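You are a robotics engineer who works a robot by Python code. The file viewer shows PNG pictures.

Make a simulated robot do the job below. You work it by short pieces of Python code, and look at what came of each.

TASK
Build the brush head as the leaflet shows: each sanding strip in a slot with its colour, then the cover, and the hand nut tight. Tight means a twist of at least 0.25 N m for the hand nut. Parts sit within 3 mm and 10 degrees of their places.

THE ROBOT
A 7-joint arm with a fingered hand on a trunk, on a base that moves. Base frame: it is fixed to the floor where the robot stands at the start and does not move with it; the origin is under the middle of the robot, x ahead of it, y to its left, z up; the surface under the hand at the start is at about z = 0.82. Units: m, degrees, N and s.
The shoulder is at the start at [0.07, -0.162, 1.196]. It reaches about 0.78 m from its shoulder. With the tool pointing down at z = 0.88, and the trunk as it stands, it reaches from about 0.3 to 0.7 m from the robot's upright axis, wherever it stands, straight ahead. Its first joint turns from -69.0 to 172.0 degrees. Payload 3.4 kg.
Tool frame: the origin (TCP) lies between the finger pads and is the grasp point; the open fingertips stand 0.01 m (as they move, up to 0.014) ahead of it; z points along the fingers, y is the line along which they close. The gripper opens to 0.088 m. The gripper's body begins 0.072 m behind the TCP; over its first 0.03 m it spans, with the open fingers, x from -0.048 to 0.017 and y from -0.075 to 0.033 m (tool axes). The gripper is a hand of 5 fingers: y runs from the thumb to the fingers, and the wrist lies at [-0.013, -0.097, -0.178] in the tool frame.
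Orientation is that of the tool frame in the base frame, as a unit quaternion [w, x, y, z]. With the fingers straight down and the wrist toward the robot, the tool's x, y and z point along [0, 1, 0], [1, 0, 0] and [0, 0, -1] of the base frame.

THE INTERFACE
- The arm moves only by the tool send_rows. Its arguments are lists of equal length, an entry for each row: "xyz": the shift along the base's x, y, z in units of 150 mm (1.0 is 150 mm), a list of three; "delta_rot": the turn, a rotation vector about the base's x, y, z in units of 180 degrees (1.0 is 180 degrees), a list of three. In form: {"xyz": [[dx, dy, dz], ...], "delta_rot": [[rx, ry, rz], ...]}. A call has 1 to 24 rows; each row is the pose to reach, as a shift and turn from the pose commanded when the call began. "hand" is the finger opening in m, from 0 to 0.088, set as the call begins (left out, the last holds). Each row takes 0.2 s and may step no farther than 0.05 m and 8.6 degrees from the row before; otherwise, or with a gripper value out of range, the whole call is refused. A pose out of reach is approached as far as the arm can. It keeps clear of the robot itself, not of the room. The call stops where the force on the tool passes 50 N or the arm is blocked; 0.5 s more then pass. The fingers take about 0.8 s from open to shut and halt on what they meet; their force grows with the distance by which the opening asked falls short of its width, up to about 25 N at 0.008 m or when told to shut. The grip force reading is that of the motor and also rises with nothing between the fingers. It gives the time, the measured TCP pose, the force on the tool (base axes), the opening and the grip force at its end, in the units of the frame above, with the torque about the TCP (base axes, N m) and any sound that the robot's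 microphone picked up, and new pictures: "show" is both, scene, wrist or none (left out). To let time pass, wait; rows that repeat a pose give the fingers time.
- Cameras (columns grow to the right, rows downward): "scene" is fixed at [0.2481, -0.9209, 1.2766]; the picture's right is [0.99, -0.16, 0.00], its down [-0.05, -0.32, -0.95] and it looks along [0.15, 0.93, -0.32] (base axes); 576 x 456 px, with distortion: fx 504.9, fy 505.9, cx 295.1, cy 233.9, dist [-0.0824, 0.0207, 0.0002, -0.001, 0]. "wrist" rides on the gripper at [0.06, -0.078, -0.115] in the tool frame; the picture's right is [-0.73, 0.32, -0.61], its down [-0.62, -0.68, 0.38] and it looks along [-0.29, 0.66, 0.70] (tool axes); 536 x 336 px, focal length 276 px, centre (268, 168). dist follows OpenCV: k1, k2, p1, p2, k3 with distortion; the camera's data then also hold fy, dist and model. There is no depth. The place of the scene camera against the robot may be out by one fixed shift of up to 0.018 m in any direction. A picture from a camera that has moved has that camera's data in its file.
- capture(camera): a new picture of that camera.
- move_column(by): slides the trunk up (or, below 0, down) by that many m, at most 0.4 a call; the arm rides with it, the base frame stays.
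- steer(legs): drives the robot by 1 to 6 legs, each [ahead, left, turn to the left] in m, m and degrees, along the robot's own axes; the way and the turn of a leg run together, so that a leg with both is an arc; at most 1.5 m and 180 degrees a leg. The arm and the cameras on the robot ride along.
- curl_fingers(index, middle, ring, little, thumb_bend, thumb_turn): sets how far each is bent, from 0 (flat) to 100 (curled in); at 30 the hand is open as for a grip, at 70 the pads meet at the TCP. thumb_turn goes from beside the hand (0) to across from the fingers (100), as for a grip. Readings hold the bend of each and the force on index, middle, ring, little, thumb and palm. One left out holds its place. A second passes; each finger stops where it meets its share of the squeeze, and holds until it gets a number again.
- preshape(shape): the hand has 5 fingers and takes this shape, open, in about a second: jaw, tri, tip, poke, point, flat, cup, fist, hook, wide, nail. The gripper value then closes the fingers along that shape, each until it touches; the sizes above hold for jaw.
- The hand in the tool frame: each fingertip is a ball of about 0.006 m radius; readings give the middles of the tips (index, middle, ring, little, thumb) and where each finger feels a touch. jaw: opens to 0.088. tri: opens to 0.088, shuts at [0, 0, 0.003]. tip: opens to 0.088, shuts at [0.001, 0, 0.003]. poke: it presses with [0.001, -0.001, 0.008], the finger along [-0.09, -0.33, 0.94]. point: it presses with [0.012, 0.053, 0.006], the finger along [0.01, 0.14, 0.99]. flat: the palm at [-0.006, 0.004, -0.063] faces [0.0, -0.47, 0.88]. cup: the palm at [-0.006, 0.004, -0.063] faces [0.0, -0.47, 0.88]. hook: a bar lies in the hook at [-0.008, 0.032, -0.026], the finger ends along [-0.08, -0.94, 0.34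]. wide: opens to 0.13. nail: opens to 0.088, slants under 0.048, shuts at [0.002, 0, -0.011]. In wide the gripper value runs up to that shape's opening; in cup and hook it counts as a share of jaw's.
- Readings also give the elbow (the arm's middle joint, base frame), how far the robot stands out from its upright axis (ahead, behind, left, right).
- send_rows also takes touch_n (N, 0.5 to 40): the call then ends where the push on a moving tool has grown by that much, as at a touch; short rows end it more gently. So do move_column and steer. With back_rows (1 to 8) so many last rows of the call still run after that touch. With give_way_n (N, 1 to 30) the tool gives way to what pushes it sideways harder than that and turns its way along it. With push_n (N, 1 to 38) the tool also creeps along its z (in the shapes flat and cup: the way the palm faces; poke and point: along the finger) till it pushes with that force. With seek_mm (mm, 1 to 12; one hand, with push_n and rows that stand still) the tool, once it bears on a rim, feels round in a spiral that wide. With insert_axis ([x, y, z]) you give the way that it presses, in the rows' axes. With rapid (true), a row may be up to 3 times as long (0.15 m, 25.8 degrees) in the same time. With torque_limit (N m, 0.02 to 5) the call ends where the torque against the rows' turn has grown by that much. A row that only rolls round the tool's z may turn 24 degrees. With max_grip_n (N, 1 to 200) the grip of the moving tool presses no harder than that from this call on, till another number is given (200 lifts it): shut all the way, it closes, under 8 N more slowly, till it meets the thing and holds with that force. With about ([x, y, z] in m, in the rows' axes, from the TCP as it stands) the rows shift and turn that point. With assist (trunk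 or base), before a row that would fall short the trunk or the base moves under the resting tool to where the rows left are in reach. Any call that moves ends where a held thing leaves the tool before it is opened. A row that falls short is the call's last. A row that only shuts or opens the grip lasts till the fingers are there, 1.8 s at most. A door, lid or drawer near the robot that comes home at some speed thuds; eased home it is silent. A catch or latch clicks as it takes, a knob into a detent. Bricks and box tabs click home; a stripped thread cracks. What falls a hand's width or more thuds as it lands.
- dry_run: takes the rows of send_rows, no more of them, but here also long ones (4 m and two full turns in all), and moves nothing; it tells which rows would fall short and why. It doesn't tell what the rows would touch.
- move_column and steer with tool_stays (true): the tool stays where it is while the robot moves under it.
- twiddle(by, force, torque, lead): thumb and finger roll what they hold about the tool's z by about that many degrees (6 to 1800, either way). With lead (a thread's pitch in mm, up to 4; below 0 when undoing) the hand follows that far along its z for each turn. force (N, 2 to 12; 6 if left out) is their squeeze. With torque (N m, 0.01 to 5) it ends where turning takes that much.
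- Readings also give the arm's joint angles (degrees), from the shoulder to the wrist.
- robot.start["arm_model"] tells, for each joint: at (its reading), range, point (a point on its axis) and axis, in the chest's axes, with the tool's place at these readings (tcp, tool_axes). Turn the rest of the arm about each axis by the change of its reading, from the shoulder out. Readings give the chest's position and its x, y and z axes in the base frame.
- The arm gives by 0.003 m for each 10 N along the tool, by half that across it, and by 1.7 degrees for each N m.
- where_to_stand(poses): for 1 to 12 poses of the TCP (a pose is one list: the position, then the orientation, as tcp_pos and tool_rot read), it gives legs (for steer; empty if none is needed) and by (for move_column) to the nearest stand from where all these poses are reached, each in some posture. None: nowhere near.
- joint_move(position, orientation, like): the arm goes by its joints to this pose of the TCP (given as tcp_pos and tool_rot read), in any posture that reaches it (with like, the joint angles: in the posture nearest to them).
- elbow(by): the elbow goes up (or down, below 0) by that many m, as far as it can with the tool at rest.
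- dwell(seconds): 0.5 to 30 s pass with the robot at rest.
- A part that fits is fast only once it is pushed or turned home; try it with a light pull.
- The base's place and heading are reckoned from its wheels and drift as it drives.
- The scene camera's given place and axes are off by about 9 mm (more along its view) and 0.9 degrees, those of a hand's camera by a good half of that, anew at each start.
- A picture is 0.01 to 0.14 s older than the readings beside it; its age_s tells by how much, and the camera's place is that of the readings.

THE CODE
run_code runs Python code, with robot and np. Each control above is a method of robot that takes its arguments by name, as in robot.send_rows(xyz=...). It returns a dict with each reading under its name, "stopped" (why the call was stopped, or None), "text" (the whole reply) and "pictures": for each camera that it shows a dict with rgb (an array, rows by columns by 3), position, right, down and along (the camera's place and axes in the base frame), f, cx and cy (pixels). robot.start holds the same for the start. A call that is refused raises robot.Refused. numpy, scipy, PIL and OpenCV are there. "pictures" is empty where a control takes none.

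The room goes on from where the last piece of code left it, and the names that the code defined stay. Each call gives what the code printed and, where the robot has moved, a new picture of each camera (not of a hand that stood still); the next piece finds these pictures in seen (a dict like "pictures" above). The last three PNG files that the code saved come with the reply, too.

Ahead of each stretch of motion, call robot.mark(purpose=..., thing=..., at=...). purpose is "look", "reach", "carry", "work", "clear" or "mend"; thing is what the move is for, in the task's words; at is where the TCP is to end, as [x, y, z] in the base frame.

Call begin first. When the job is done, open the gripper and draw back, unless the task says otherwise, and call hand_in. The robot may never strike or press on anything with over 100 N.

Request:
begin()

```text
The code runs in /workdir/runs/start0.
time_s: 0.0
tcp_pos: [0.2742, 0.1902, 1.2509]
tool_rot: [0.0, 0.706, 0.708, 0.001]
contact_force: [-0.9, 0.4, 0.6]
wrist_torque: [-0.01, -0.02, 0.0]
gripper_width: 0.0872
grip_force: 0.0
shape: jaw
bend: [30.0, 30.0, 30.0, 30.0, 30.0, 97.0]
finger forces: [0.1, 0.1, 0.1, 0.0, 0.0, 0.0]
fingertips: [[0.0055, 0.0487, 0.002], [-0.0087, 0.0494, 0.0033], [-0.0233, 0.0508, 0.0003], [-0.0359, 0.0481, -0.0169], [0.0007, -0.0497, 0.0011]]
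joint angles: [156.9, -9.8, -91.5, 96.0, -61.1, 80.8, -76.9]
elbow: [0.1895, -0.0821, 1.4729]
trunk travel left (down, up): [-0.682, 0.258]
robot x, y, heading: [-0.0001, -0.0039, 0.1]
stands out: [0.338, 0.261, 0.268, 0.261]
chest position: [0.0005, 0.0005, 1.1959]
chest axes: [[1.0, 0.0, -0.0001], [0.0, 1.0, 0.0002], [0.0001, -0.0002, 1.0]]
at 0 s; pictures: scene, wrist
```

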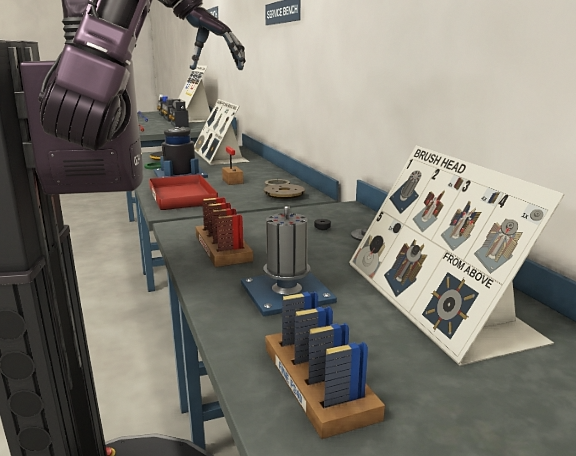

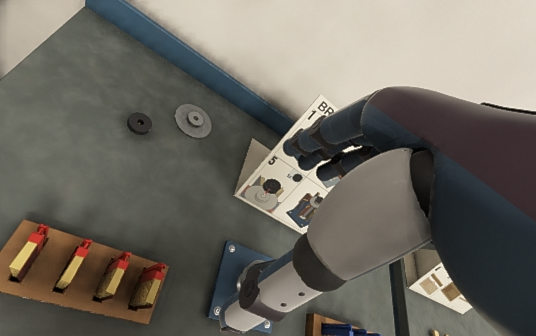

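```python
from PIL import Image
import cv2, json
print(robot.start.keys())
for k,v in robot.start.items():
    if k not in('pictures','text'): print(k,v)
for c,p in robot.start['pictures'].items():
    print(c,{k:v for k,v in p.items() if k!='rgb'})
def save(rgb,name,box=None,s=3):
    im=Image.fromarray(rgb)
    if box: im=im.crop(box)
    im=im.resize((int(im.width*s),int(im.height*s)),Image.LANCZOS); im.save(name)
S=robot.start['pictures']['scene']; W=robot.start['pictures']['wrist']
save(S['rgb'],'a.png',(340,135,576,375),5)
save(S['rgb'],'b.png',(180,170,400,450),4)
save(W['rgb'],'c.png',None,2.5)
```

```text
dict_keys(['stopped', 'text', 'time_s', 'tcp_pos', 'tool_rot', 'contact_force', 'wrist_torque', 'gripper_width', 'grip_force', 'shape', 'bend', 'finger forces', 'fingertips', 'joint angles', 'elbow', 'trunk travel left (down, up)', 'robot x, y, heading', 'stands out', 'chest position', 'chest axes', 'pictures', 'arm_model'])
stopped None
time_s 0.0
tcp_pos [0.2742, 0.1902, 1.2509]
tool_rot [0.0, 0.706, 0.708, 0.001]
contact_force [-0.9, 0.4, 0.6]
wrist_torque [-0.01, -0.02, 0.0]
gripper_width 0.0872
grip_force 0.0
shape jaw
bend [30.0, 30.0, 30.0, 30.0, 30.0, 97.0]
finger forces [0.1, 0.1, 0.1, 0.0, 0.0, 0.0]
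fingertips [[0.0055, 0.0487, 0.002], [-0.0087, 0.0494, 0.0033], [-0.0233, 0.0508, 0.0003], [-0.0359, 0.0481, -0.0169], [0.0007, -0.0497, 0.0011]]
joint angles [156.9, -9.8, -91.5, 96.0, -61.1, 80.8, -76.9]
elbow [0.1895, -0.0821, 1.4729]
trunk travel left (down, up) [-0.682, 0.258]
robot x, y, heading [-0.0001, -0.0039, 0.1]
stands out [0.338, 0.261, 0.268, 0.261]
chest position [0.0005, 0.0005, 1.1959]
chest axes [[1.0, 0.0, -0.0001], [0.0, 1.0, 0.0002], [0.0001, -0.0002, 1.0]]
arm_model {'at': [156.87, -9.79, -91.53, 96.04, -61.14, 80.78, -76.93], 'range': [[-66.0, 170.0], [-23.0, 147.0], [-147.0, 147.0], [2.0, 144.0], [-164.0, 164.0], [-81.0, 81.0], [-172.0, 172.0]], 'point': [[0.0699, -0.0948, 0.0], [0.0699, -0.1614, 0.0], [0.1058, -0.1456, 0.084], [0.1883, -0.0807, 0.2753], [0.1922, 0.0074, 0.2786], [0.1775, 0.1781, 0.2322], [0.2106, 0.1782, 0.1883]], 'axis': [[0.0, -1.0, 0.0002], [0.9197, -0.0001, -0.3927], [0.387, 0.1702, 0.9062], [-0.9211, 0.0264, 0.3884], [-0.0827, 0.9617, -0.2615], [-0.7777, -0.2263, -0.5864], [0.6018, 0.0012, -0.7986]], 'slides': [False, False, False, False, False, False, False], 'tcp': [0.2744, 0.191, 0.0544], 'tool_axes': [[-0.0009, 1.0, 0.0008], [1.0, 0.0009, 0.0], [0.0, 0.0008, -1.0]]}
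scene {'position': array([ 0.2481, -0.9209,  1.2766]), 'right': array([ 0.9873, -0.1591,  0.    ]), 'down': array([-0.0516, -0.3204, -0.9459]), 'along': array([ 0.1505,  0.9338, -0.3246]), 'f': 504.9, 'cx': 295.1, 'cy': 233.9, 'fy': 505.9, 'dist': array([-0.0824,  0.0207,  0.0002, -0.001 ,  0.    ]), 'model': 'radial', 'age_s': 0.032}
wrist {'position': array([0.1955, 0.2502, 1.3642]), 'right': array([ 0.3235, -0.727 ,  0.6057]), 'down': array([-0.681 , -0.6232, -0.3844]), 'along': array([ 0.6569, -0.2881, -0.6968]), 'f': 275.6, 'cx': 268.0, 'cy': 168.0, 'age_s': 0.053}
at 0 s; pictures: a.png, b.png, c.png
```

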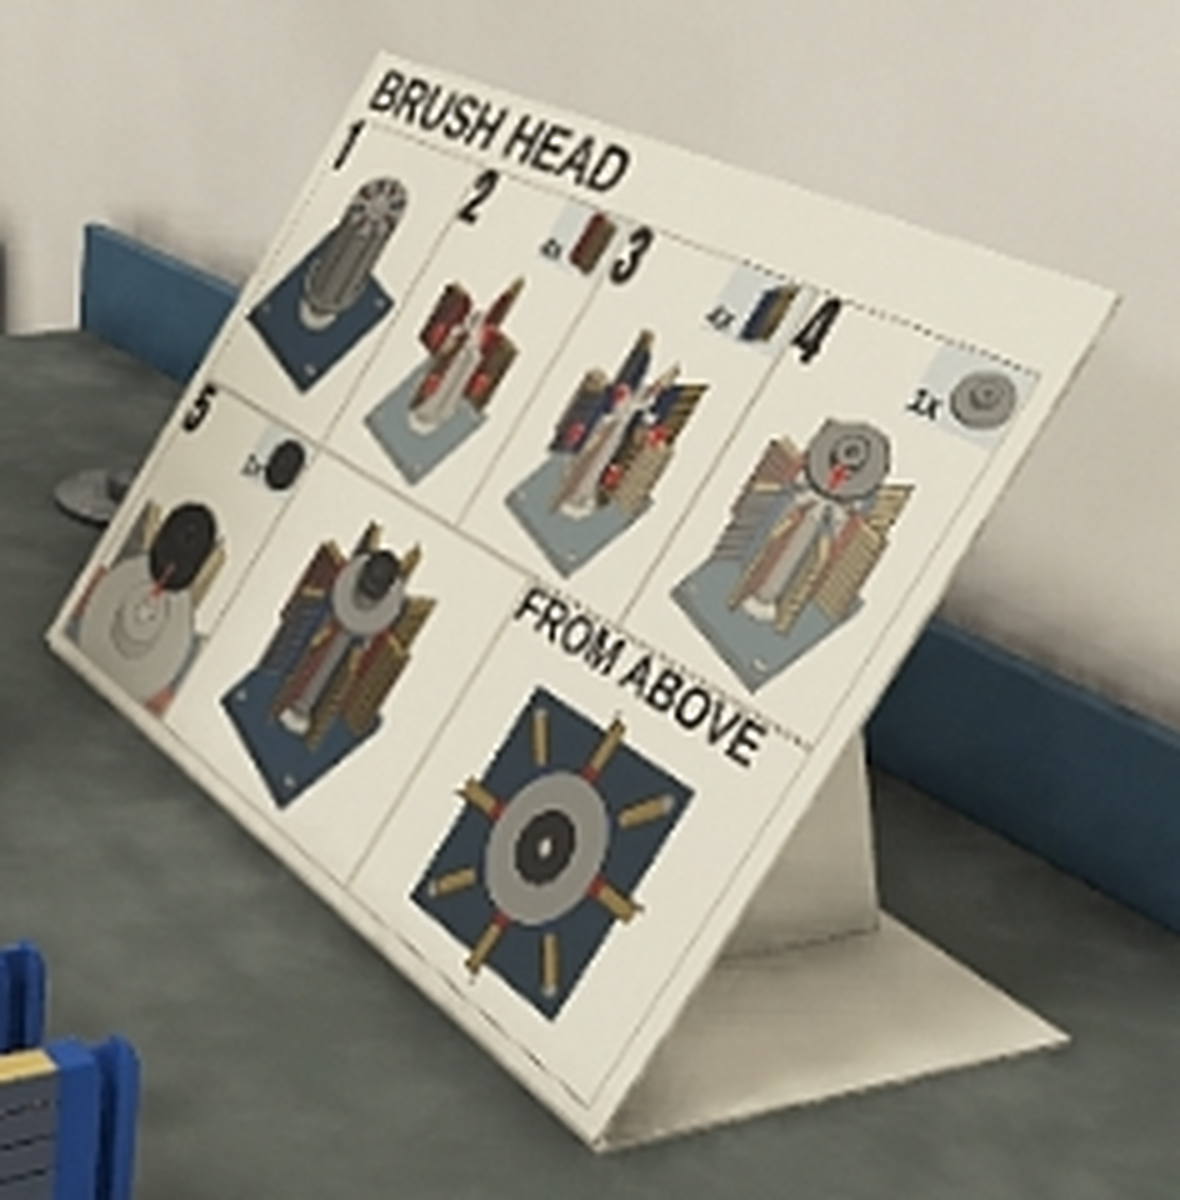

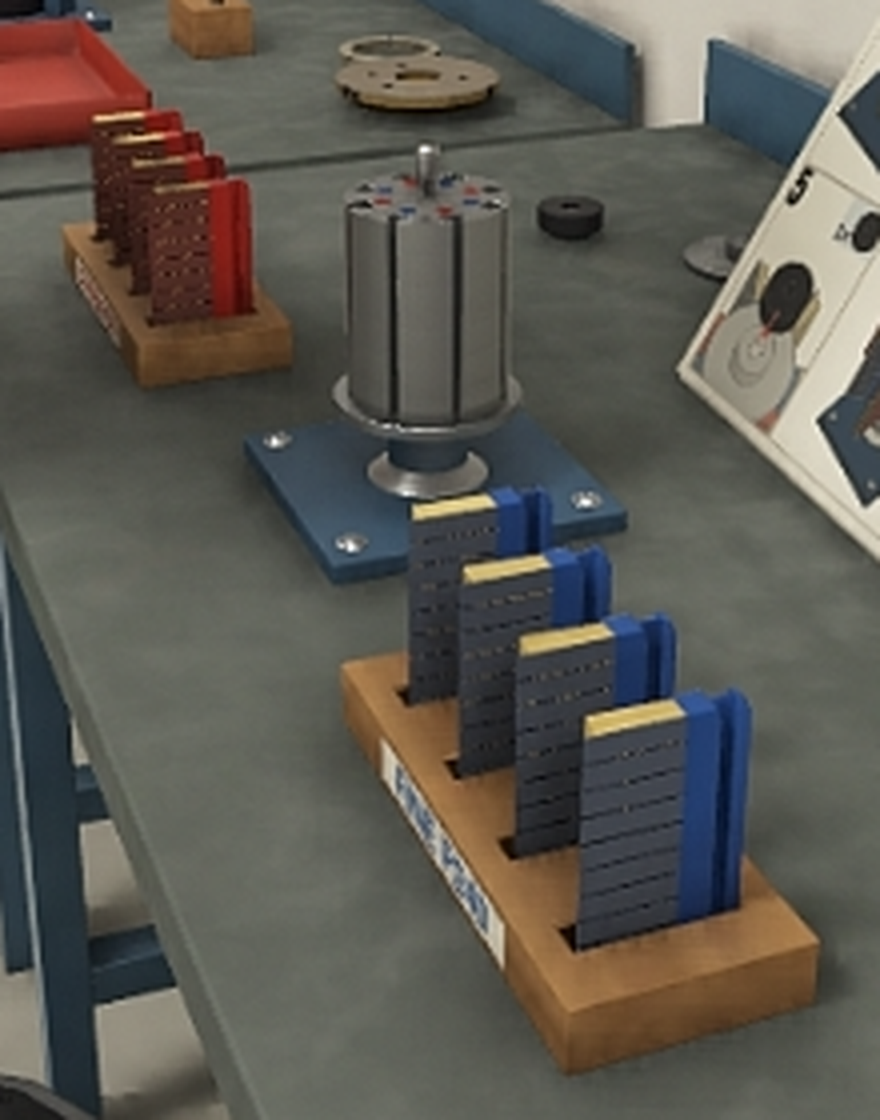

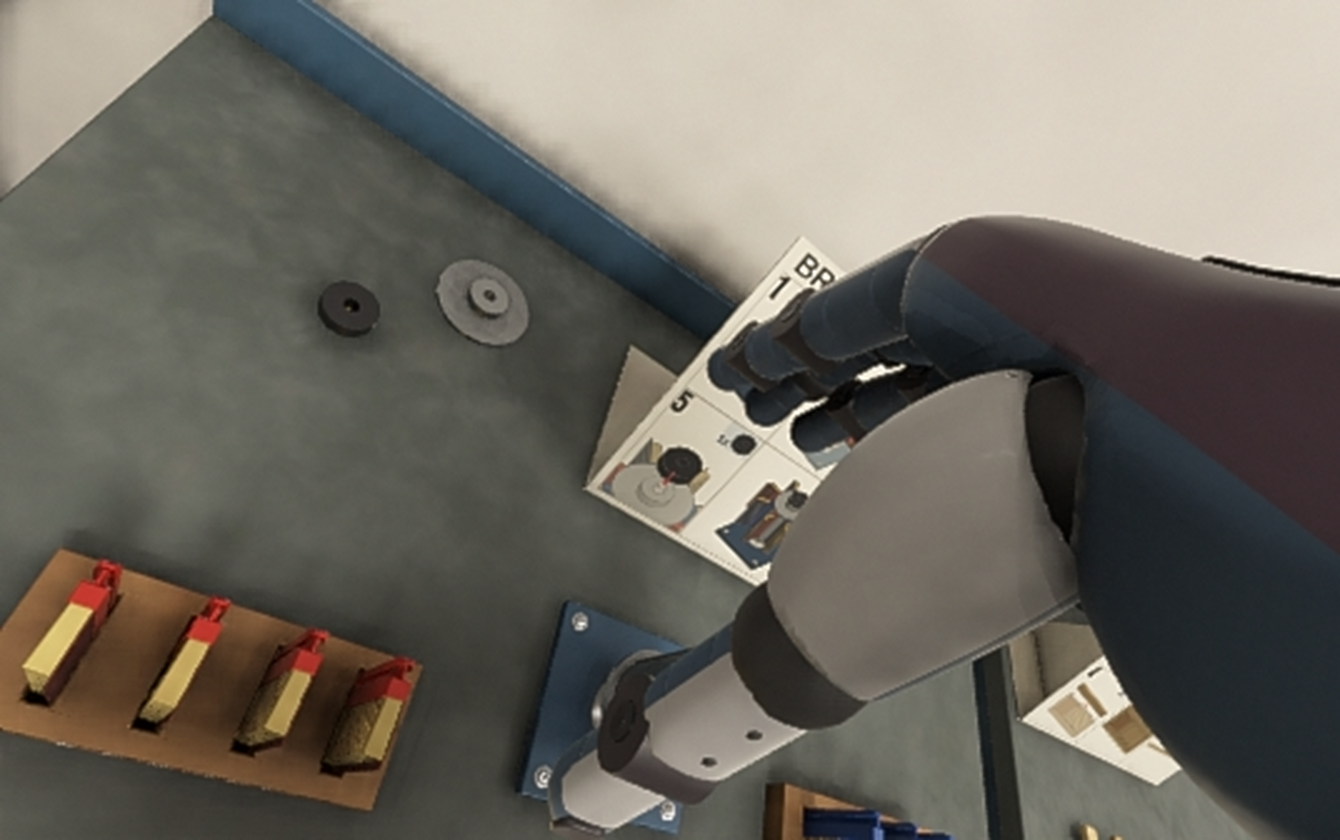

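```python
from scipy.spatial.transform import Rotation as Rot
np.set_printoptions(precision=4,suppress=True,linewidth=160)
def ray(P,u,v):
    fy=P.get('fy',P['f'])
    if 'dist' in P:
        K=np.array([[P['f'],0,P['cx']],[0,fy,P['cy']],[0,0,1]])
        x,y=cv2.undistortPoints(np.array([[[u,v]]],float),K,np.array(P['dist']))[0,0]
    else: x,y=(u-P['cx'])/P['f'],(v-P['cy'])/fy
    d=x*np.array(P['right'])+y*np.array(P['down'])+np.array(P['along'])
    return np.array(P['position']),d/np.linalg.norm(d)
def onz(P,u,v,z):
    o,d=ray(P,u,v); return o+d*(z-o[2])/d[2]
def proj(P,X):
    X=np.atleast_2d(X)-P['position']
    c=np.c_[X@P['right'],X@P['down'],X@P['along']]
    x,y=c[:,0]/c[:,2],c[:,1]/c[:,2]
    if 'dist' in P:
        k1,k2,p1,p2,k3=P['dist']; r2=x*x+y*y; f=1+k1*r2+k2*r2*r2+k3*r2**3
        x,y=x*f+2*p1*x*y+p2*(r2+2*x*x), y*f+p1*(r2+2*y*y)+2*p2*x*y
    return np.c_[P['f']*x+P['cx'],P.get('fy',P['f'])*y+P['cy']]
def tri(obs):
    A=np.zeros((3,3));b=np.zeros(3);rs=[]
    for P,u,v in obs:
        o,d=ray(P,u,v);M=np.eye(3)-np.outer(d,d);A+=M;b+=M@o;rs.append((M,o))
    X=np.linalg.solve(A,b); return X,[round(float(np.linalg.norm(M@(X-o))),4) for M,o in rs]
from PIL import ImageDraw
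def zoom(P,name,box,s=8,pts=None,gamma=1.0,step=10):
    rgb=P['rgb'] if isinstance(P,dict) else P
    if gamma!=1: rgb=(255*(rgb/255.)**gamma).astype(np.uint8)
    im=Image.fromarray(rgb).crop(box); im=im.resize((im.width*s,im.height*s),Image.BICUBIC)
    d=ImageDraw.Draw(im)
    for u in range((box[0]+step-1)//step*step,box[2],step):
        x=(u-box[0]+.5)*s; d.line([x,0,x,8],fill=(255,255,0)); d.text((x+2,8),str(u),fill=(255,255,0))
    for v in range((box[1]+step-1)//step*step,box[3],step):
        y=(v-box[1]+.5)*s; d.line([0,y,8,y],fill=(255,255,0)); d.text((10,y-5),str(v),fill=(255,255,0))
    if pts is not None:
        for u,v in pts:
            x=(u-box[0]+.5)*s;y=(v-box[1]+.5)*s; d.ellipse([x-1.5,y-1.5,x+1.5,y+1.5],fill=(0,255,0))
    im.save(name)
caps=[robot.capture(camera='scene') for i in range(6)]
print(caps[0].keys())
S=dict(caps[0]['pictures']['scene']); S['rgb']=np.mean([c['pictures']['scene']['rgb'] for c in caps],0).astype(np.uint8)
caps=[robot.capture(camera='wrist') for i in range(6)]
W0=dict(caps[0]['pictures']['wrist']); W0['rgb']=np.mean([c['pictures']['wrist']['rgb'] for c in caps],0).astype(np.uint8)
zoom(S,'a.png',(235,195,345,325),10)
zoom(S,'b.png',(190,190,260,275),14)
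zoom(W0,'c.png',(0,205,180,336),8)
```

```text
dict_keys(['stopped', 'text', 'taken', 'pictures'])
at 0 s; pictures: a.png, b.png, c.png
```

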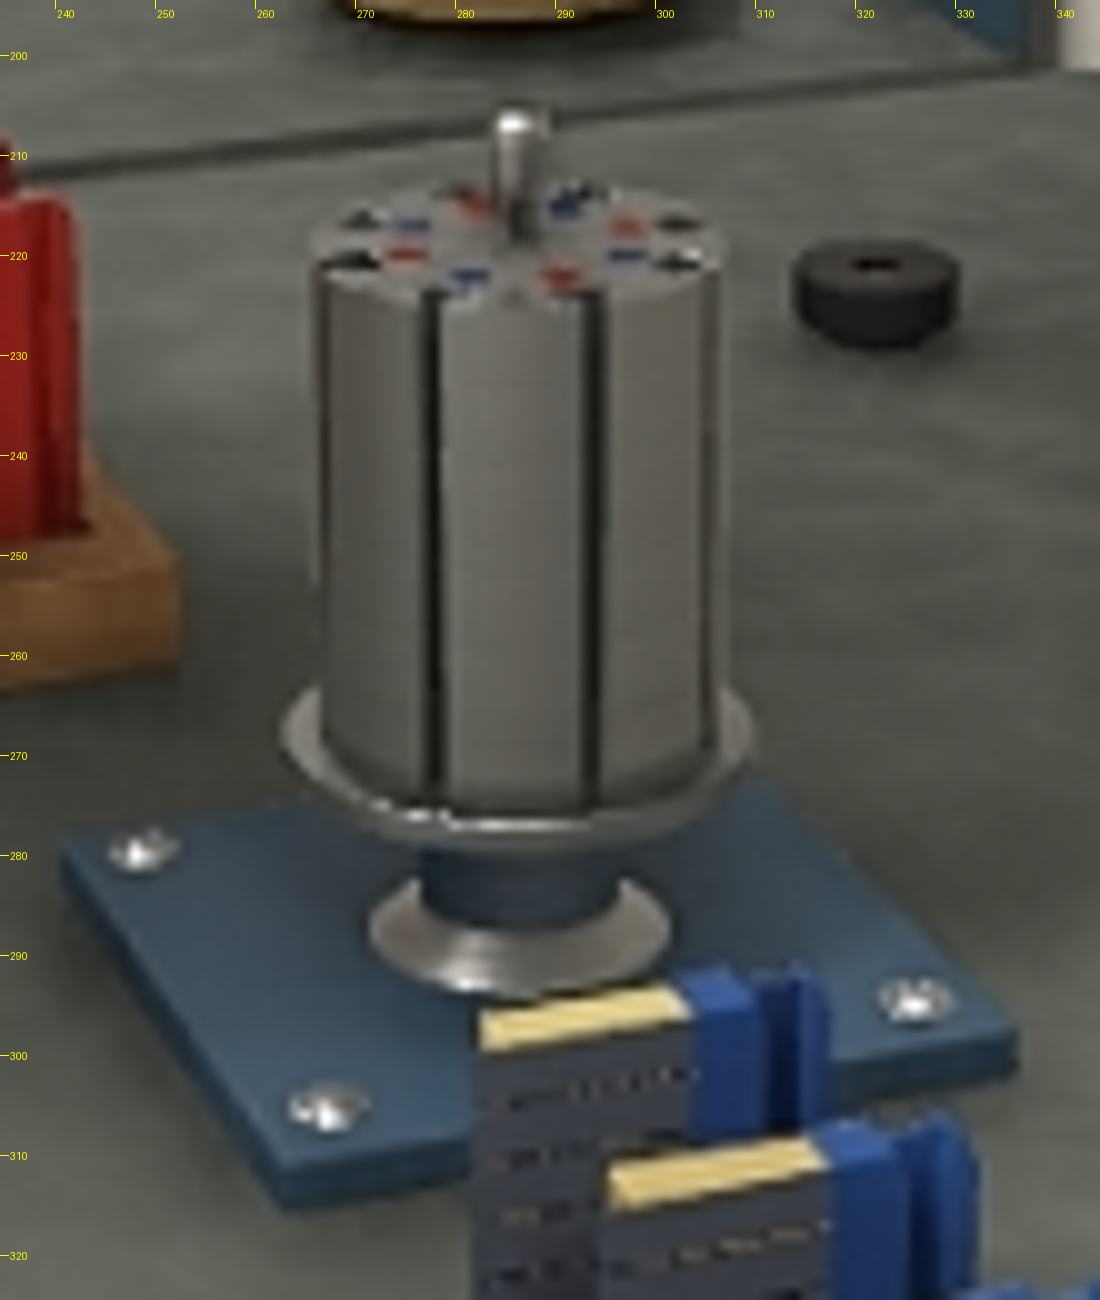

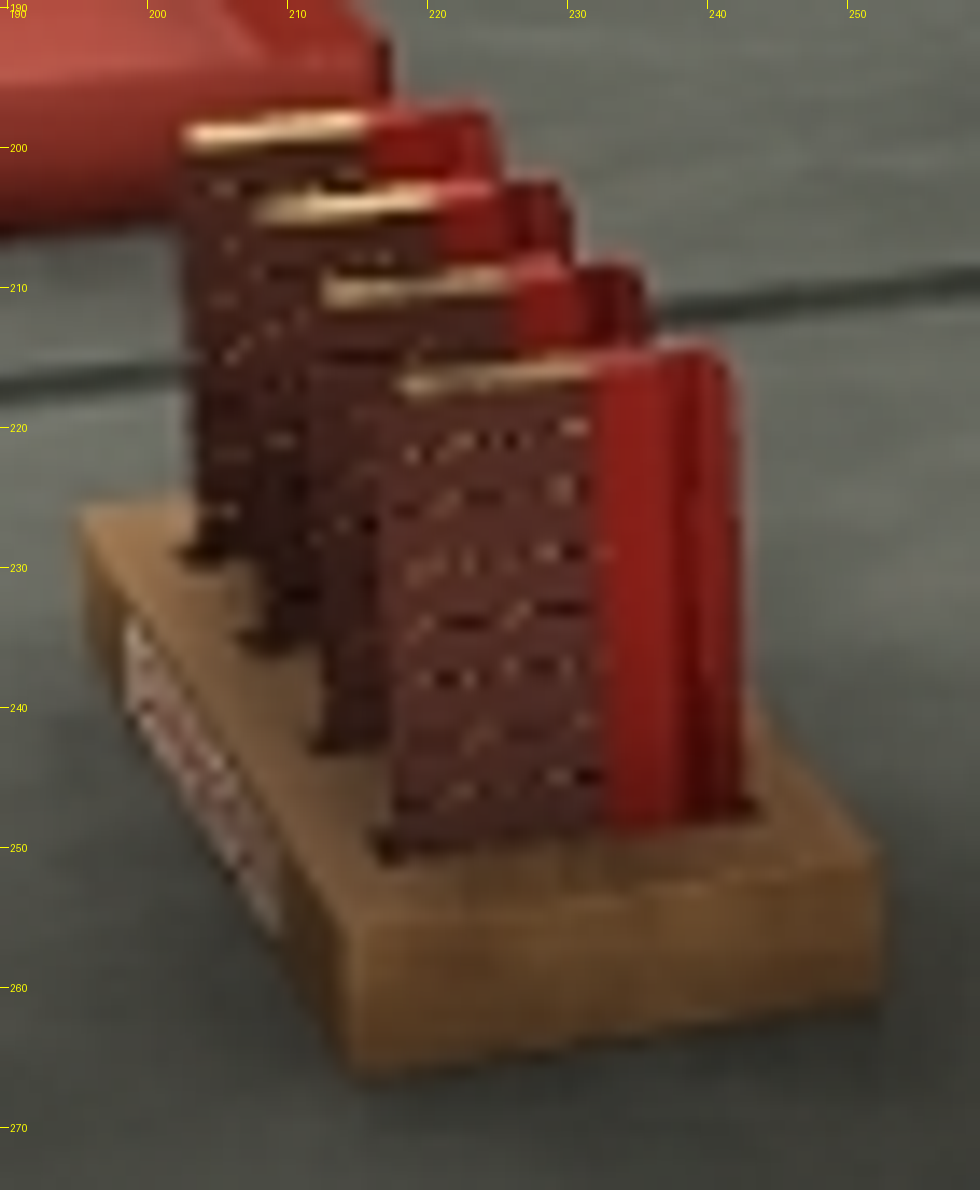

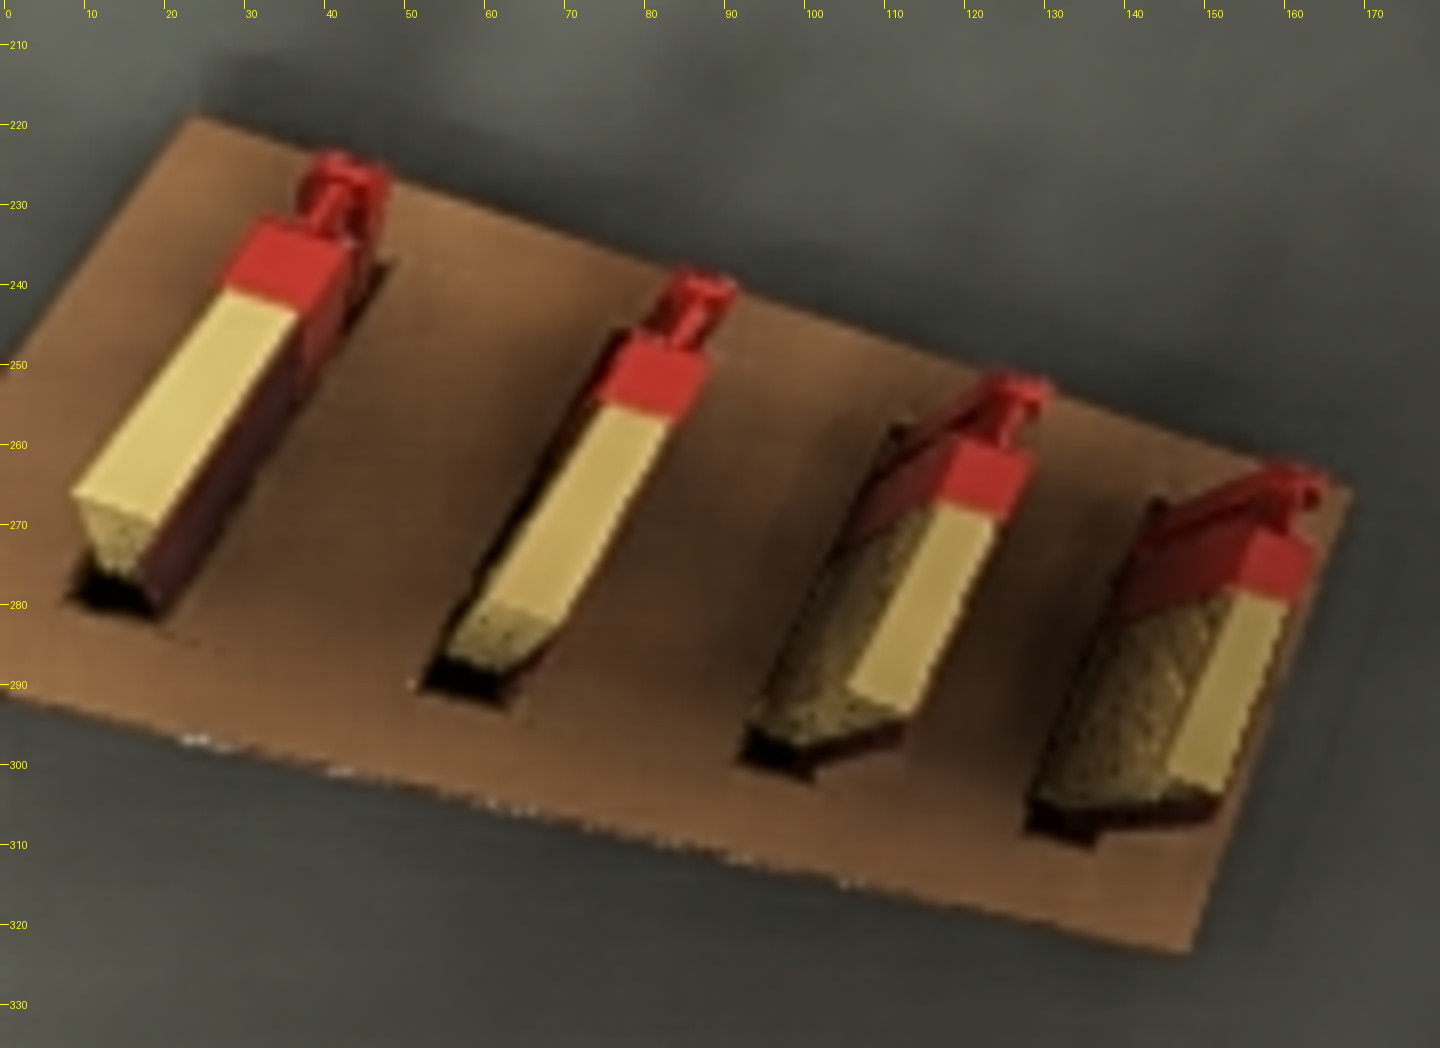

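```python
zoom(S,'a.png',(260,285,392,445),8)
zoom(W0,'b.png',(200,230,400,336),7)
zoom(W0,'c.png',(115,90,225,150),12)
```

```text
at 0 s; pictures: a.png, b.png, c.png
```

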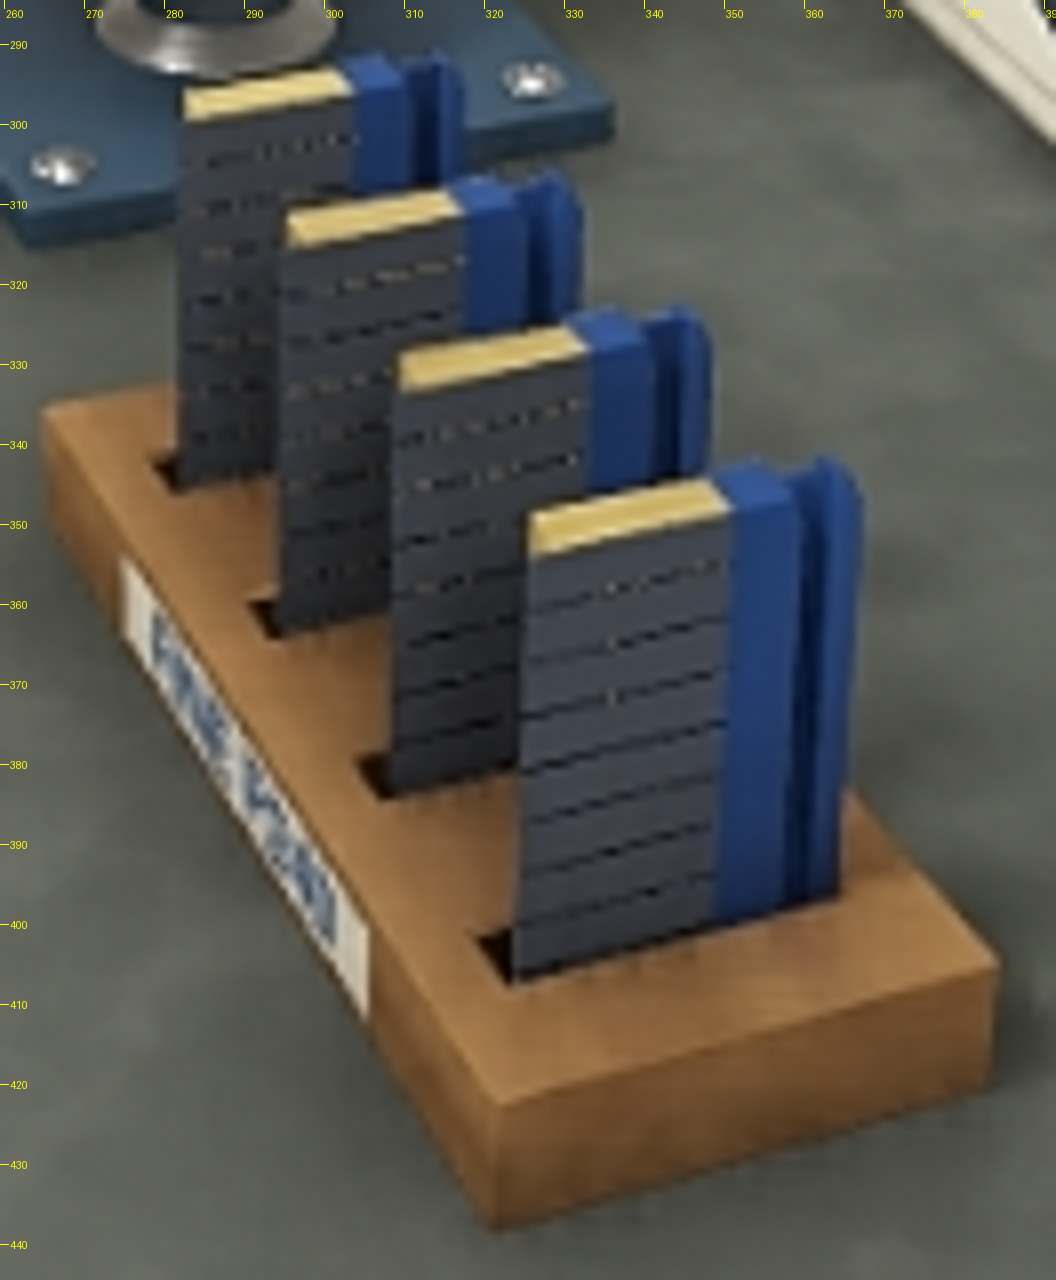

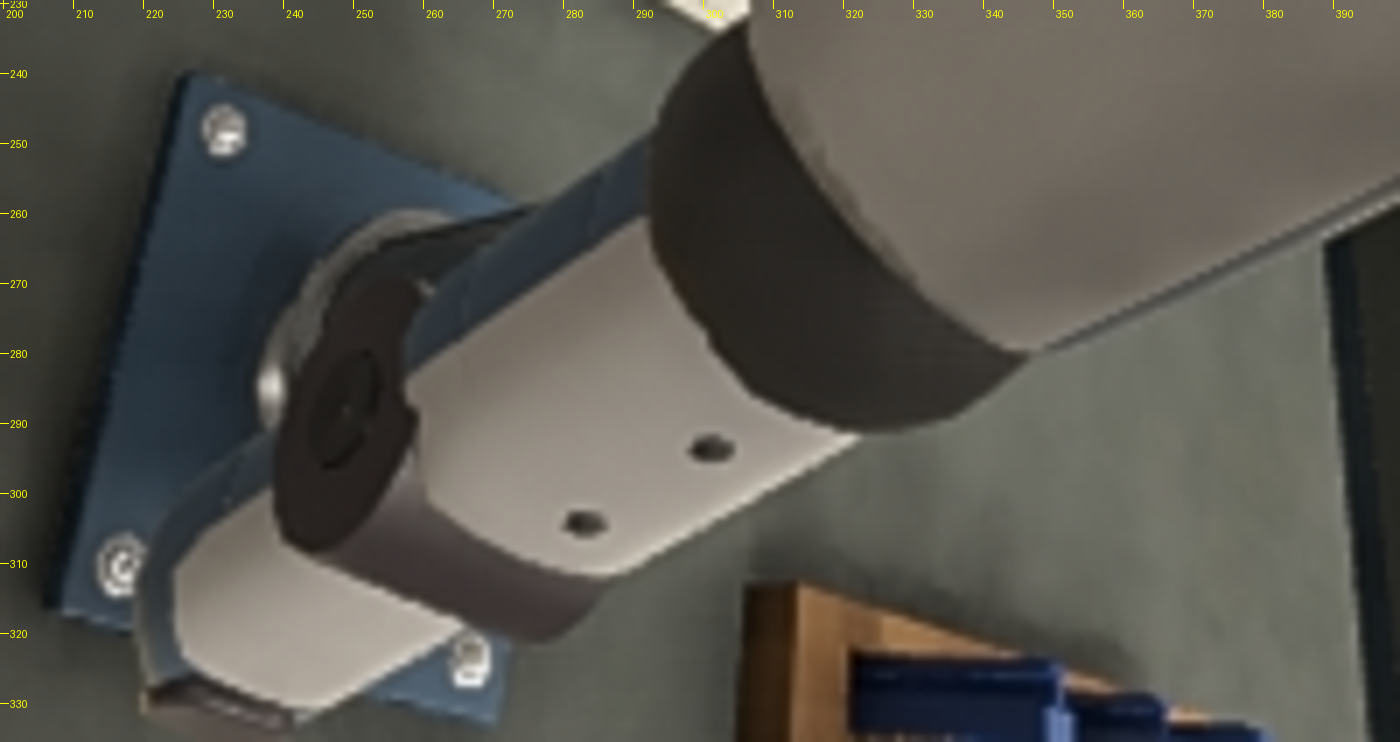

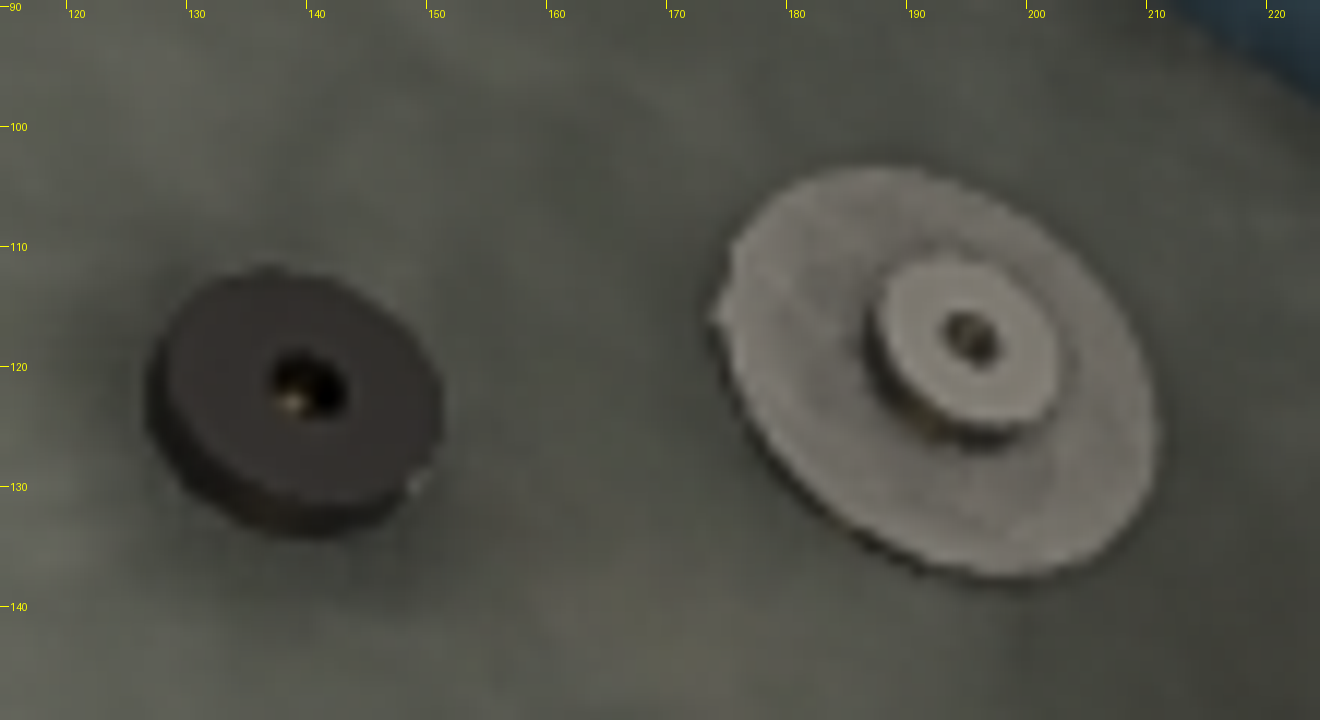

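```python
pairs={'screw -x+y':((248.8,279.3),(217,310.5)),'screw -x-y':((267.3,305.2),(266.5,324)),
'nut hole':((322.2,220.9),(140.2,121.5)),
'redrack -x-y':((214.5,254.5),(148.3,323.5)),'redrack +x-y':((252.3,250),(168.5,265.7)),
'plate -x+y':((240.5,279),(208.5,316.5)),'plate -x-y':((263,311),(270,332.5)),
'r4 yellow end':((218.3,216.8),(148.8,301.7)),'r4 yel/red':((231.7,215.7),(156.7,278.8)),
'r1 yellow end':((202.8,199),(13.6,267.2)),'r1 yel/red':((215.6,198),(32.4,242.2))}
for k,(a,b) in pairs.items(): print(k,*tri([(S,*a),(W0,*b)]))
for z in (0.82,):
    print('cover',onz(W0,195.4,117.7,z+.018),'nut',onz(W0,140.2,121.5,z+.018))
    for n,p in dict(a=(321,438.5),b=(383.5,420),c=(215,266.5),d=(252.5,261),e=(263,315.5),f=(336,302)).items(): print(n,onz(S,*p,z))
```

```text
screw -x+y [0.3107 0.0135 0.862 ] [0.0067, 0.0067]
screw -x-y [ 0.3364 -0.0993  0.8591] [0.0073, 0.0073]
nut hole [0.5254 0.3326 0.8749] [0.0028, 0.0028]
redrack -x-y [0.2438 0.1165 0.8791] [0.0061, 0.0061]
redrack +x-y [0.3273 0.1364 0.878 ] [0.006, 0.006]
plate -x+y [0.2953 0.0228 0.8597] [0.0074, 0.0074]
plate -x-y [ 0.3271 -0.1154  0.8564] [0.0074, 0.0074]
r4 yellow end [0.2562 0.1513 0.9538] [0.0061, 0.0061]
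r4 yel/red [0.2848 0.1583 0.953 ] [0.0053, 0.0053]
r1 yellow end [0.2217 0.2961 0.9571] [0.0068, 0.0068]
r1 yel/red [0.2512 0.301  0.9571] [0.0051, 0.0051]
cover [0.6613 0.2617 0.838 ] nut [0.5539 0.3391 0.838 ]
a [ 0.364  -0.4118  0.82  ]
b [ 0.4548 -0.391   0.82  ]
c [0.2365 0.1901 0.82  ]
d [0.3264 0.2106 0.82  ]
e [ 0.3239 -0.0678  0.82  ]
f [ 0.474  -0.0347  0.82  ]
at 0 s; pictures: none, as the robot has not moved
```

```python
from scipy.optimize import least_squares
AM=robot.start['arm_model']
q0=np.array(AM['at']);PT=np.array(AM['point']);AX=np.array(AM['axis']);AX/=np.linalg.norm(AX,axis=1)[:,None];RG=np.array(AM['range'])
T0p=np.array(AM['tcp']);T0R=np.array(AM['tool_axes']).T
def fk(q,chest=np.array([0.0005,0.0005,1.1959]),allp=False):
    R=np.eye(3);t=np.zeros(3);pts=[]
    for i in range(7):
        pts.append(R@PT[i]+t+chest)
        Ri=Rot.from_rotvec(AX[i]*np.radians(q[i]-q0[i])).as_matrix()
        t=t+R@(PT[i]-Ri@PT[i]);R=R@Ri
    if allp: return np.array(pts)
    return R@T0p+t+chest,R@T0R
def Rpsi(psi,tilt=0,lean=0):
    a=np.radians(psi);y=np.array([np.cos(a),np.sin(a),0]);z=np.array([0,0,-1.]);x=np.cross(y,z)
    return np.c_[x,y,z]@Rot.from_euler('y',tilt,degrees=True).as_matrix()@Rot.from_euler('x',lean,degrees=True).as_matrix()
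def quat(R):
    x,y,z,w=Rot.from_matrix(R).as_quat();return [w,x,y,z]
def q2R(q): return Rot.from_quat([q[1],q[2],q[3],q[0]]).as_matrix()
def ik(p,R,qs,cz=1.1959,w=0.0005,marg=0):
    ch=np.array([0.0005,0.0005,cz]);mid=RG.mean(1);half=(RG[:,1]-RG[:,0])/2
    def f(q):
        a,B=fk(q,ch);return np.r_[(a-p),0.2*Rot.from_matrix(B@R.T).as_rotvec(),w*((q-mid)/half)**3]
    r=least_squares(f,np.clip(qs,RG[:,0]+marg+.1,RG[:,1]-marg-.1),bounds=(RG[:,0]+marg,RG[:,1]-marg),max_nfev=60)
    return r.x,np.linalg.norm(r.fun[:6])
print(Rpsi(0))
import time
t=time.time()
for cz in (1.196,1.40):
  for name,p in dict(red=(0.26,0.22,0.94),hub=(0.385,-0.03,1.06),blue=(0.39,-0.33,0.94)).items():
    print(name,cz)
    for seq in ([13,58,103,148,193,238],[-32,-77,-122]):
      q=q0.copy()
      q,_=ik(np.array(p),Rpsi(0),q,cz)
      for psi in seq:
        q,e=ik(np.array(p),Rpsi(psi),q,cz)
        print('  ',psi,np.round(q),round(e,4),np.round(fk(q,np.array([0,0,cz]),True)[3],2))
print(time.time()-t)
```

```text
[[ 0.  1.  0.]
 [ 1.  0.  0.]
 [ 0.  0. -1.]]
red 1.196
   13 [ 102.  -23. -110.  115. -121.   81.  -48.] 0.0224 [ 0.34 -0.02  1.24]
   58 [  97.  -14. -111.  120. -136.   63.  -87.] 0.0 [ 0.36 -0.06  1.22]
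   103 [ 104.  -10. -117.  110. -107.   23. -151.] 0.0 [ 0.36 -0.08  1.26]
   148 [ 118.  -23. -134.   94. -164.  -34. -117.] 0.0178 [ 0.32 -0.02  1.31]
   193 [ 122.  -23. -137.   95. -164.  -49. -154.] 0.083 [ 0.32 -0.02  1.32]
   238 [ 137.  -23. -132.  104. -164.  -49. -172.] 0.1671 [ 0.27 -0.02  1.38]
   -32 [ 106.  -23. -109.  108.  -97.   81.  -19.] 0.0657 [ 0.34 -0.02  1.26]
   -77 [ 105.  -23. -110.   98.  -73.   81.   11.] 0.0799 [ 0.34 -0.02  1.26]
   -122 [  98.  -23. -109.   85.  -55.   81.   42.] 0.0597 [ 0.34 -0.02  1.23]
hub 1.196
   13 [ 129.   31. -120.  141. -115.   64.  -75.] 0.0 [ 0.3  -0.3   1.36]
   58 [ 115.   47. -110.  134.  -98.   45. -146.] 0.0 [ 0.28 -0.37  1.29]
   103 [ 140.   27. -147.  136.  -99.    3. -172.] 0.071 [ 0.27 -0.29  1.4 ]
   148 [ 135.    9. -147.  102. -164.  -61. -130.] 0.0804 [ 0.31 -0.2   1.4 ]
   193 [ 158.  -20. -147.  114. -164.  -60. -164.] 0.1195 [ 0.2  -0.04  1.45]
   238 [ 161.  -23. -147.  111. -164.  -65. -172.] 0.1816 [ 0.18 -0.03  1.45]
   -32 [ 142.    6. -129.  132.  -89.   66.  -36.] 0.0 [ 0.28 -0.17  1.43]
   -77 [ 142.   -6. -134.  114.  -56.   74.  -21.] 0.0 [ 0.27 -0.11  1.42]
   -122 [ 139.  -11. -145.   98.  -27.   81.   -6.] 0.0 [ 0.29 -0.09  1.41]
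blue 1.196
   13 [  -5.  105.  -25.  125. -125.   25. -135.] 0.0 [ 0.1  -0.46  1.26]
   58 [ -37.  133.  -20.  107. -149.  -32. -132.] 0.0 [ 0.21 -0.39  1.34]
   103 [ -52.  143.  -14.   89. -164.  -61. -150.] 0.0 [ 0.28 -0.35  1.32]
   148 [ -64.  147.  -12.   72. -164.  -81. -172.] 0.0826 [ 0.31 -0.33  1.28]
   193 [ -66.  147.   -8.   71. -164.  -81. -172.] 0.2309 [ 0.32 -0.33  1.28]
   238 [ -64.  147.   -3.   74. -164.  -81. -172.] 0.3829 [ 0.32 -0.33  1.28]
   -32 [  67.   86.  -85.  135. -142.   76.  -89.] 0.0 [ 0.12 -0.47  1.18]
   -77 [ 121.   60. -147.  124. -118.   81.  -38.] 0.0226 [ 0.23 -0.42  1.26]
   -122 [ 117.   50. -147.  109.  -88.   81.   -7.] 0.0329 [ 0.27 -0.39  1.27]
red 1.4
   13 [  59.  -23. -130.   87. -154.   81.  -57.] 0.0091 [ 0.3  -0.02  1.24]
   58 [  67.  -16. -133.   94. -164.   53.  -85.] 0.0 [ 0.33 -0.06  1.27]
   103 [  68.  -11. -129.   84. -125.   20. -162.] 0.0 [ 0.34 -0.08  1.27]
   148 [  82.  -23. -147.   79. -164.  -17. -138.] 0.0491 [ 0.34 -0.03  1.34]
   193 [  90.  -23. -147.   89. -164.  -21. -170.] 0.1279 [ 0.35 -0.03  1.37]
   238 [  99.  -23. -147.   94. -164.  -30. -172.] 0.236 [ 0.35 -0.03  1.42]
   -32 [  61.  -23. -127.   80. -133.   81.  -26.] 0.0618 [ 0.3  -0.02  1.25]
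   -77 [  63.  -23. -123.   75. -108.   81.    6.] 0.081 [ 0.31 -0.02  1.26]
   -122 [  60.  -23. -117.   64.  -89.   81.   35.] 0.0654 [ 0.3  -0.02  1.25]
hub 1.4
   13 [  90.   26. -131.  131. -158.   73.  -64.] 0.0 [ 0.36 -0.28  1.38]
   58 [  77.   44. -112.  124. -142.   40. -137.] 0.0 [ 0.3  -0.36  1.34]
   103 [ 104.   25. -147.  116. -121.    3. -172.] 0.031 [ 0.35 -0.28  1.44]
   148 [ 100.   19. -147.  104. -164.  -22. -159.] 0.1049 [ 0.37 -0.25  1.43]
   193 [ 137.  -23. -147.  125. -164.  -19. -165.] 0.1679 [ 0.28 -0.03  1.59]
   238 [ 141.  -23. -147.  127. -164.  -22. -172.] 0.2279 [ 0.26 -0.03  1.6 ]
   -32 [ 105.   -5. -144.  123. -122.   72.  -10.] 0.0 [ 0.37 -0.12  1.45]
   -77 [ 104.   -9. -141.  105.  -86.   73.    3.] 0.0 [ 0.37 -0.09  1.45]
   -122 [ 100.   -6. -140.   89.  -59.   76.   16.] 0.0 [ 0.37 -0.11  1.43]
blue 1.4
   13 [   8.   70.  -50.   99. -148.   22. -142.] 0.0 [ 0.11 -0.44  1.28]
   58 [  81.   61. -147.   80. -162.  -24. -135.] 0.0 [ 0.23 -0.42  1.35]
   103 [  58.   38. -147.   23. -164.  -81. -152.] 0.0456 [ 0.27 -0.34  1.25]
   148 [  52.   32. -147.   13. -164.  -81. -172.] 0.1313 [ 0.27 -0.31  1.22]
   193 [  47.   25. -147.    2. -164.  -81. -172.] 0.2674 [ 0.26 -0.28  1.19]
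   238 [  48.   22. -147.    2. -164.  -81. -172.] 0.4147 [ 0.27 -0.26  1.19]
   -32 [  49.   67.  -98.  106. -164.   57.  -72.] 0.0159 [ 0.18 -0.43  1.3 ]
   -77 [  74.   49. -132.  101. -140.   75.  -23.] 0.0 [ 0.27 -0.38  1.32]
   -122 [  79.   39. -137.   83. -100.   73.   -4.] 0.0 [ 0.31 -0.34  1.33]
2.114365816116333
at 0 s; pictures: none, as the robot has not moved
```

```python
def rotm(ax,ang):
    K=np.array([[0,-ax[2],ax[1]],[ax[2],0,-ax[0]],[-ax[1],ax[0],0]])
    return np.eye(3)+np.sin(ang)[:,None,None]*K+(1-np.cos(ang))[:,None,None]*(K@K)
def fkv(Q):
    n=len(Q);R=np.tile(np.eye(3),(n,1,1));t=np.zeros((n,3));P=[];A=[]
    for i in range(7):
        P.append(R@PT[i]+t);A.append(R@AX[i])
        Ri=rotm(AX[i],np.radians(Q[:,i]-q0[i]))
        t=t+np.einsum('nij,nj->ni',R,PT[i]-Ri@PT[i]);R=R@Ri
    return R@T0p+t,R@T0R,np.stack(P,1),np.stack(A,1)
def ikv(p,R,Q,marg=0,it=40):
    Q=Q.copy();lo=RG[:,0]+marg;hi=RG[:,1]-marg;Q=np.clip(Q,lo,hi)
    for k in range(it):
        a,B,P,A=fkv(Q)
        e=np.c_[p-a,0.25*Rot.from_matrix(R@B.transpose(0,2,1)).as_rotvec()]
        J=np.concatenate([np.cross(A,a[:,None]-P),0.25*A],2).transpose(0,2,1)
        def sol(J): return (J.transpose(0,2,1)@np.linalg.solve(J@J.transpose(0,2,1)+2e-4*np.eye(6),e[...,None]))[...,0]
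        d=sol(J); m=((Q<=lo+1e-6)&(d<0))|((Q>=hi-1e-6)&(d>0)); d=sol(J*(~m)[:,None,:])
        d=np.degrees(d); d*=np.minimum(1,25/(np.abs(d).max(1)+1e-9))[:,None]
        Q=np.clip(Q+d,lo,hi)
    a,B,P,A=fkv(Q)
    e=np.c_[p-a,0.25*Rot.from_matrix(R@B.transpose(0,2,1)).as_rotvec()]
    return Q,np.linalg.norm(e,axis=1),P
rng=np.random.default_rng(0)
def best(ps,Rs,ns=24):
    ps=np.array(ps);Rs=np.array(Rs);n=len(ps)
    Q=rng.uniform([20,-10,-140,40,-160,-60,-160],[160,90,20,130,60,70,60],(n*ns,7))
    Q,e,P=ikv(np.repeat(ps,ns,0),np.repeat(Rs,ns,0),Q)
    m=np.minimum(Q-RG[:,0],RG[:,1]-Q).min(1); m[e>1e-3]=-1
    m=m.reshape(n,ns);i=m.argmax(1)
    return m.max(1),Q.reshape(n,ns,7)[np.arange(n),i]
t=time.time()
xs=np.arange(.25,.66,.05);ys=np.arange(.35,-.66,-.1)
for dz in (-0.1,-0.25,-0.4):
  for psi in (-77,103):
    ps=[(x,y,dz) for x in xs for y in ys]
    m,Q=best(ps,[Rpsi(psi)]*len(ps))
    print('dz',dz,'psi',psi,' cols y=',ys.round(2));print(np.c_[xs*100,m.reshape(len(xs),len(ys))].round().astype(int))
print(time.time()-t)
for n,p in dict(edge1=(150,222),edge2=(250,455),leafL=(349.5,263),leafR=(460,364),foot=(553,343)).items(): print(n,onz(S,*p,0.84))
```

```text
dz -0.1 psi -77  cols y= [ 0.35  0.25  0.15  0.05 -0.05 -0.15 -0.25 -0.35 -0.45 -0.55 -0.65]
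[[25 -1 -1 -1  2  6 -1 -1 -1  5 25 31]
 [30 -1 -1 -1  3  9  0 -1 -1  9 29 33]
 [35 -1 -1 -1  4 11  5  0  2 16 26 31]
 [40 -1 -1 -1  0  8  4  0  3 11 13 37]
 [45 -1 -1 -1  0  5  2 -1  4  9 13 36]
 [50 -1 -1 -1 -1  2  2 -1 -1 11 29 14]
 [55 -1 -1 -1 -1 -1  0  0  2 16 24 -1]
 [60 -1 -1 -1 -1 -1 -1  0  6 22 -1 -1]
 [65 -1 -1 -1 -1 -1  0  5 14 -1 -1 -1]]
dz -0.1 psi 103  cols y= [ 0.35  0.25  0.15  0.05 -0.05 -0.15 -0.25 -0.35 -0.45 -0.55 -0.65]
[[25 -1 16 19  5 -1  2  4  3 -1 -1 -1]
 [30 -1 17 28 15  9 12  5  5 -1 -1 -1]
 [35 -1 18 35 26 21 20 11  0 -1 -1 -1]
 [40 -1 16 29 34 25 17  9 -1 -1 -1 -1]
 [45 -1 11 29 29 23 13  4 -1 -1 -1 -1]
 [50 -1  0 21 18 15  9  1 -1 -1 -1 -1]
 [55 -1 -1  6 12  8  3 -1 -1 -1 -1 -1]
 [60 -1 -1 -1 -1 -1 -1 -1 -1 -1 -1 -1]
 [65 -1 -1 -1 -1 -1 -1 -1 -1 -1 -1 -1]]
dz -0.25 psi -77  cols y= [ 0.35  0.25  0.15  0.05 -0.05 -0.15 -0.25 -0.35 -0.45 -0.55 -0.65]
[[25 -1 -1 -1  0  6 -1 -1 -1  5 24 37]
 [30 -1 -1 -1  2 12 -1 -1 -1 12 31 35]
 [35 -1 -1 -1  2  4  5  1  3  2 28 38]
 [40 -1 -1 -1  4  7  1  1  6 13 24 24]
 [45 -1 -1 -1  2  4  3  1 12  6 25 28]
 [50 -1 -1 -1  1  5  1  3  3 12 28 28]
 [55 -1 -1 -1 -1  3  2  6  7 14 32 -1]
 [60 -1 -1 -1 -1  0  0  2  8 23 -1 -1]
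 [65 -1 -1 -1 -1 -1  1  5 16 -1 -1 -1]]
dz -0.25 psi 103  cols y= [ 0.35  0.25  0.15  0.05 -0.05 -0.15 -0.25 -0.35 -0.45 -0.55 -0.65]
[[25 -1 14 19  5 -1  1 12 22 10 -1 -1]
 [30 -1 17 28 15  9 12 15 15  9 -1 -1]
 [35 -1 17 35 26 21 23 18 13  2 -1 -1]
 [40 -1 16 34 38 33 25 18  3 -1 -1 -1]
 [45 -1 12 30 35 30 26 16  4 -1 -1 -1]
 [50 -1  1 26 29 21 18  9 -1 -1 -1 -1]
 [55 -1 -1 14 22 18 14  2 -1 -1 -1 -1]
 [60 -1 -1 -1 -1  4 -1 -1 -1 -1 -1 -1]
 [65 -1 -1 -1 -1 -1 -1 -1 -1 -1 -1 -1]]
dz -0.4 psi -77  cols y= [ 0.35  0.25  0.15  0.05 -0.05 -0.15 -0.25 -0.35 -0.45 -0.55 -0.65]
[[25 -1 -1 -1 -1  3 -1 -1  5 18 32 26]
 [30 -1 -1 -1  0  3 -1 -1  2 10 28 45]
 [35 -1 -1 -1  0  4  1  0  2 12 26 38]
 [40 -1 -1 -1  3  5  4  2  6 14 27 41]
 [45 -1 -1 -1  0  3  5  6 10 16 31 17]
 [50 -1 -1 -1  0  6  5  6 12 21 34 -1]
 [55 -1 -1 -1 -1  6  5  7 12 24 -1 -1]
 [60 -1 -1 -1 -1 -1  8 11 18 -1 -1 -1]
 [65 -1 -1 -1 -1 -1 -1 -1 -1 -1 -1 -1]]
dz -0.4 psi 103  cols y= [ 0.35  0.25  0.15  0.05 -0.05 -0.15 -0.25 -0.35 -0.45 -0.55 -0.65]
[[25 -1 17 34 23 17 20 29 29 15 -1 -1]
 [30 -1 17 35 31 26 28 37 25 12 -1 -1]
 [35 -1 15 33 39 33 35 32 21  6 -1 -1]
 [40 -1 11 31 31 40 29 29 18 -1 -1 -1]
 [45 -1  1 26 39 36 29 24 10 -1 -1 -1]
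 [50 -1 -1 16 34 31 25 14 -1 -1 -1 -1]
 [55 -1 -1 -1 12 19 13 -1 -1 -1 -1 -1]
 [60 -1 -1 -1 -1 -1 -1 -1 -1 -1 -1 -1]
 [65 -1 -1 -1 -1 -1 -1 -1 -1 -1 -1 -1]]
3.0591769218444824
edge1 [0.0549 0.5056 0.84  ]
edge2 [ 0.2705 -0.4483  0.84  ]
leafL [0.5407 0.1136 0.84  ]
leafR [ 0.603  -0.3116  0.84  ]
foot [ 0.7853 -0.2834  0.84  ]
at 0 s; pictures: none, as the robot has not moved
```

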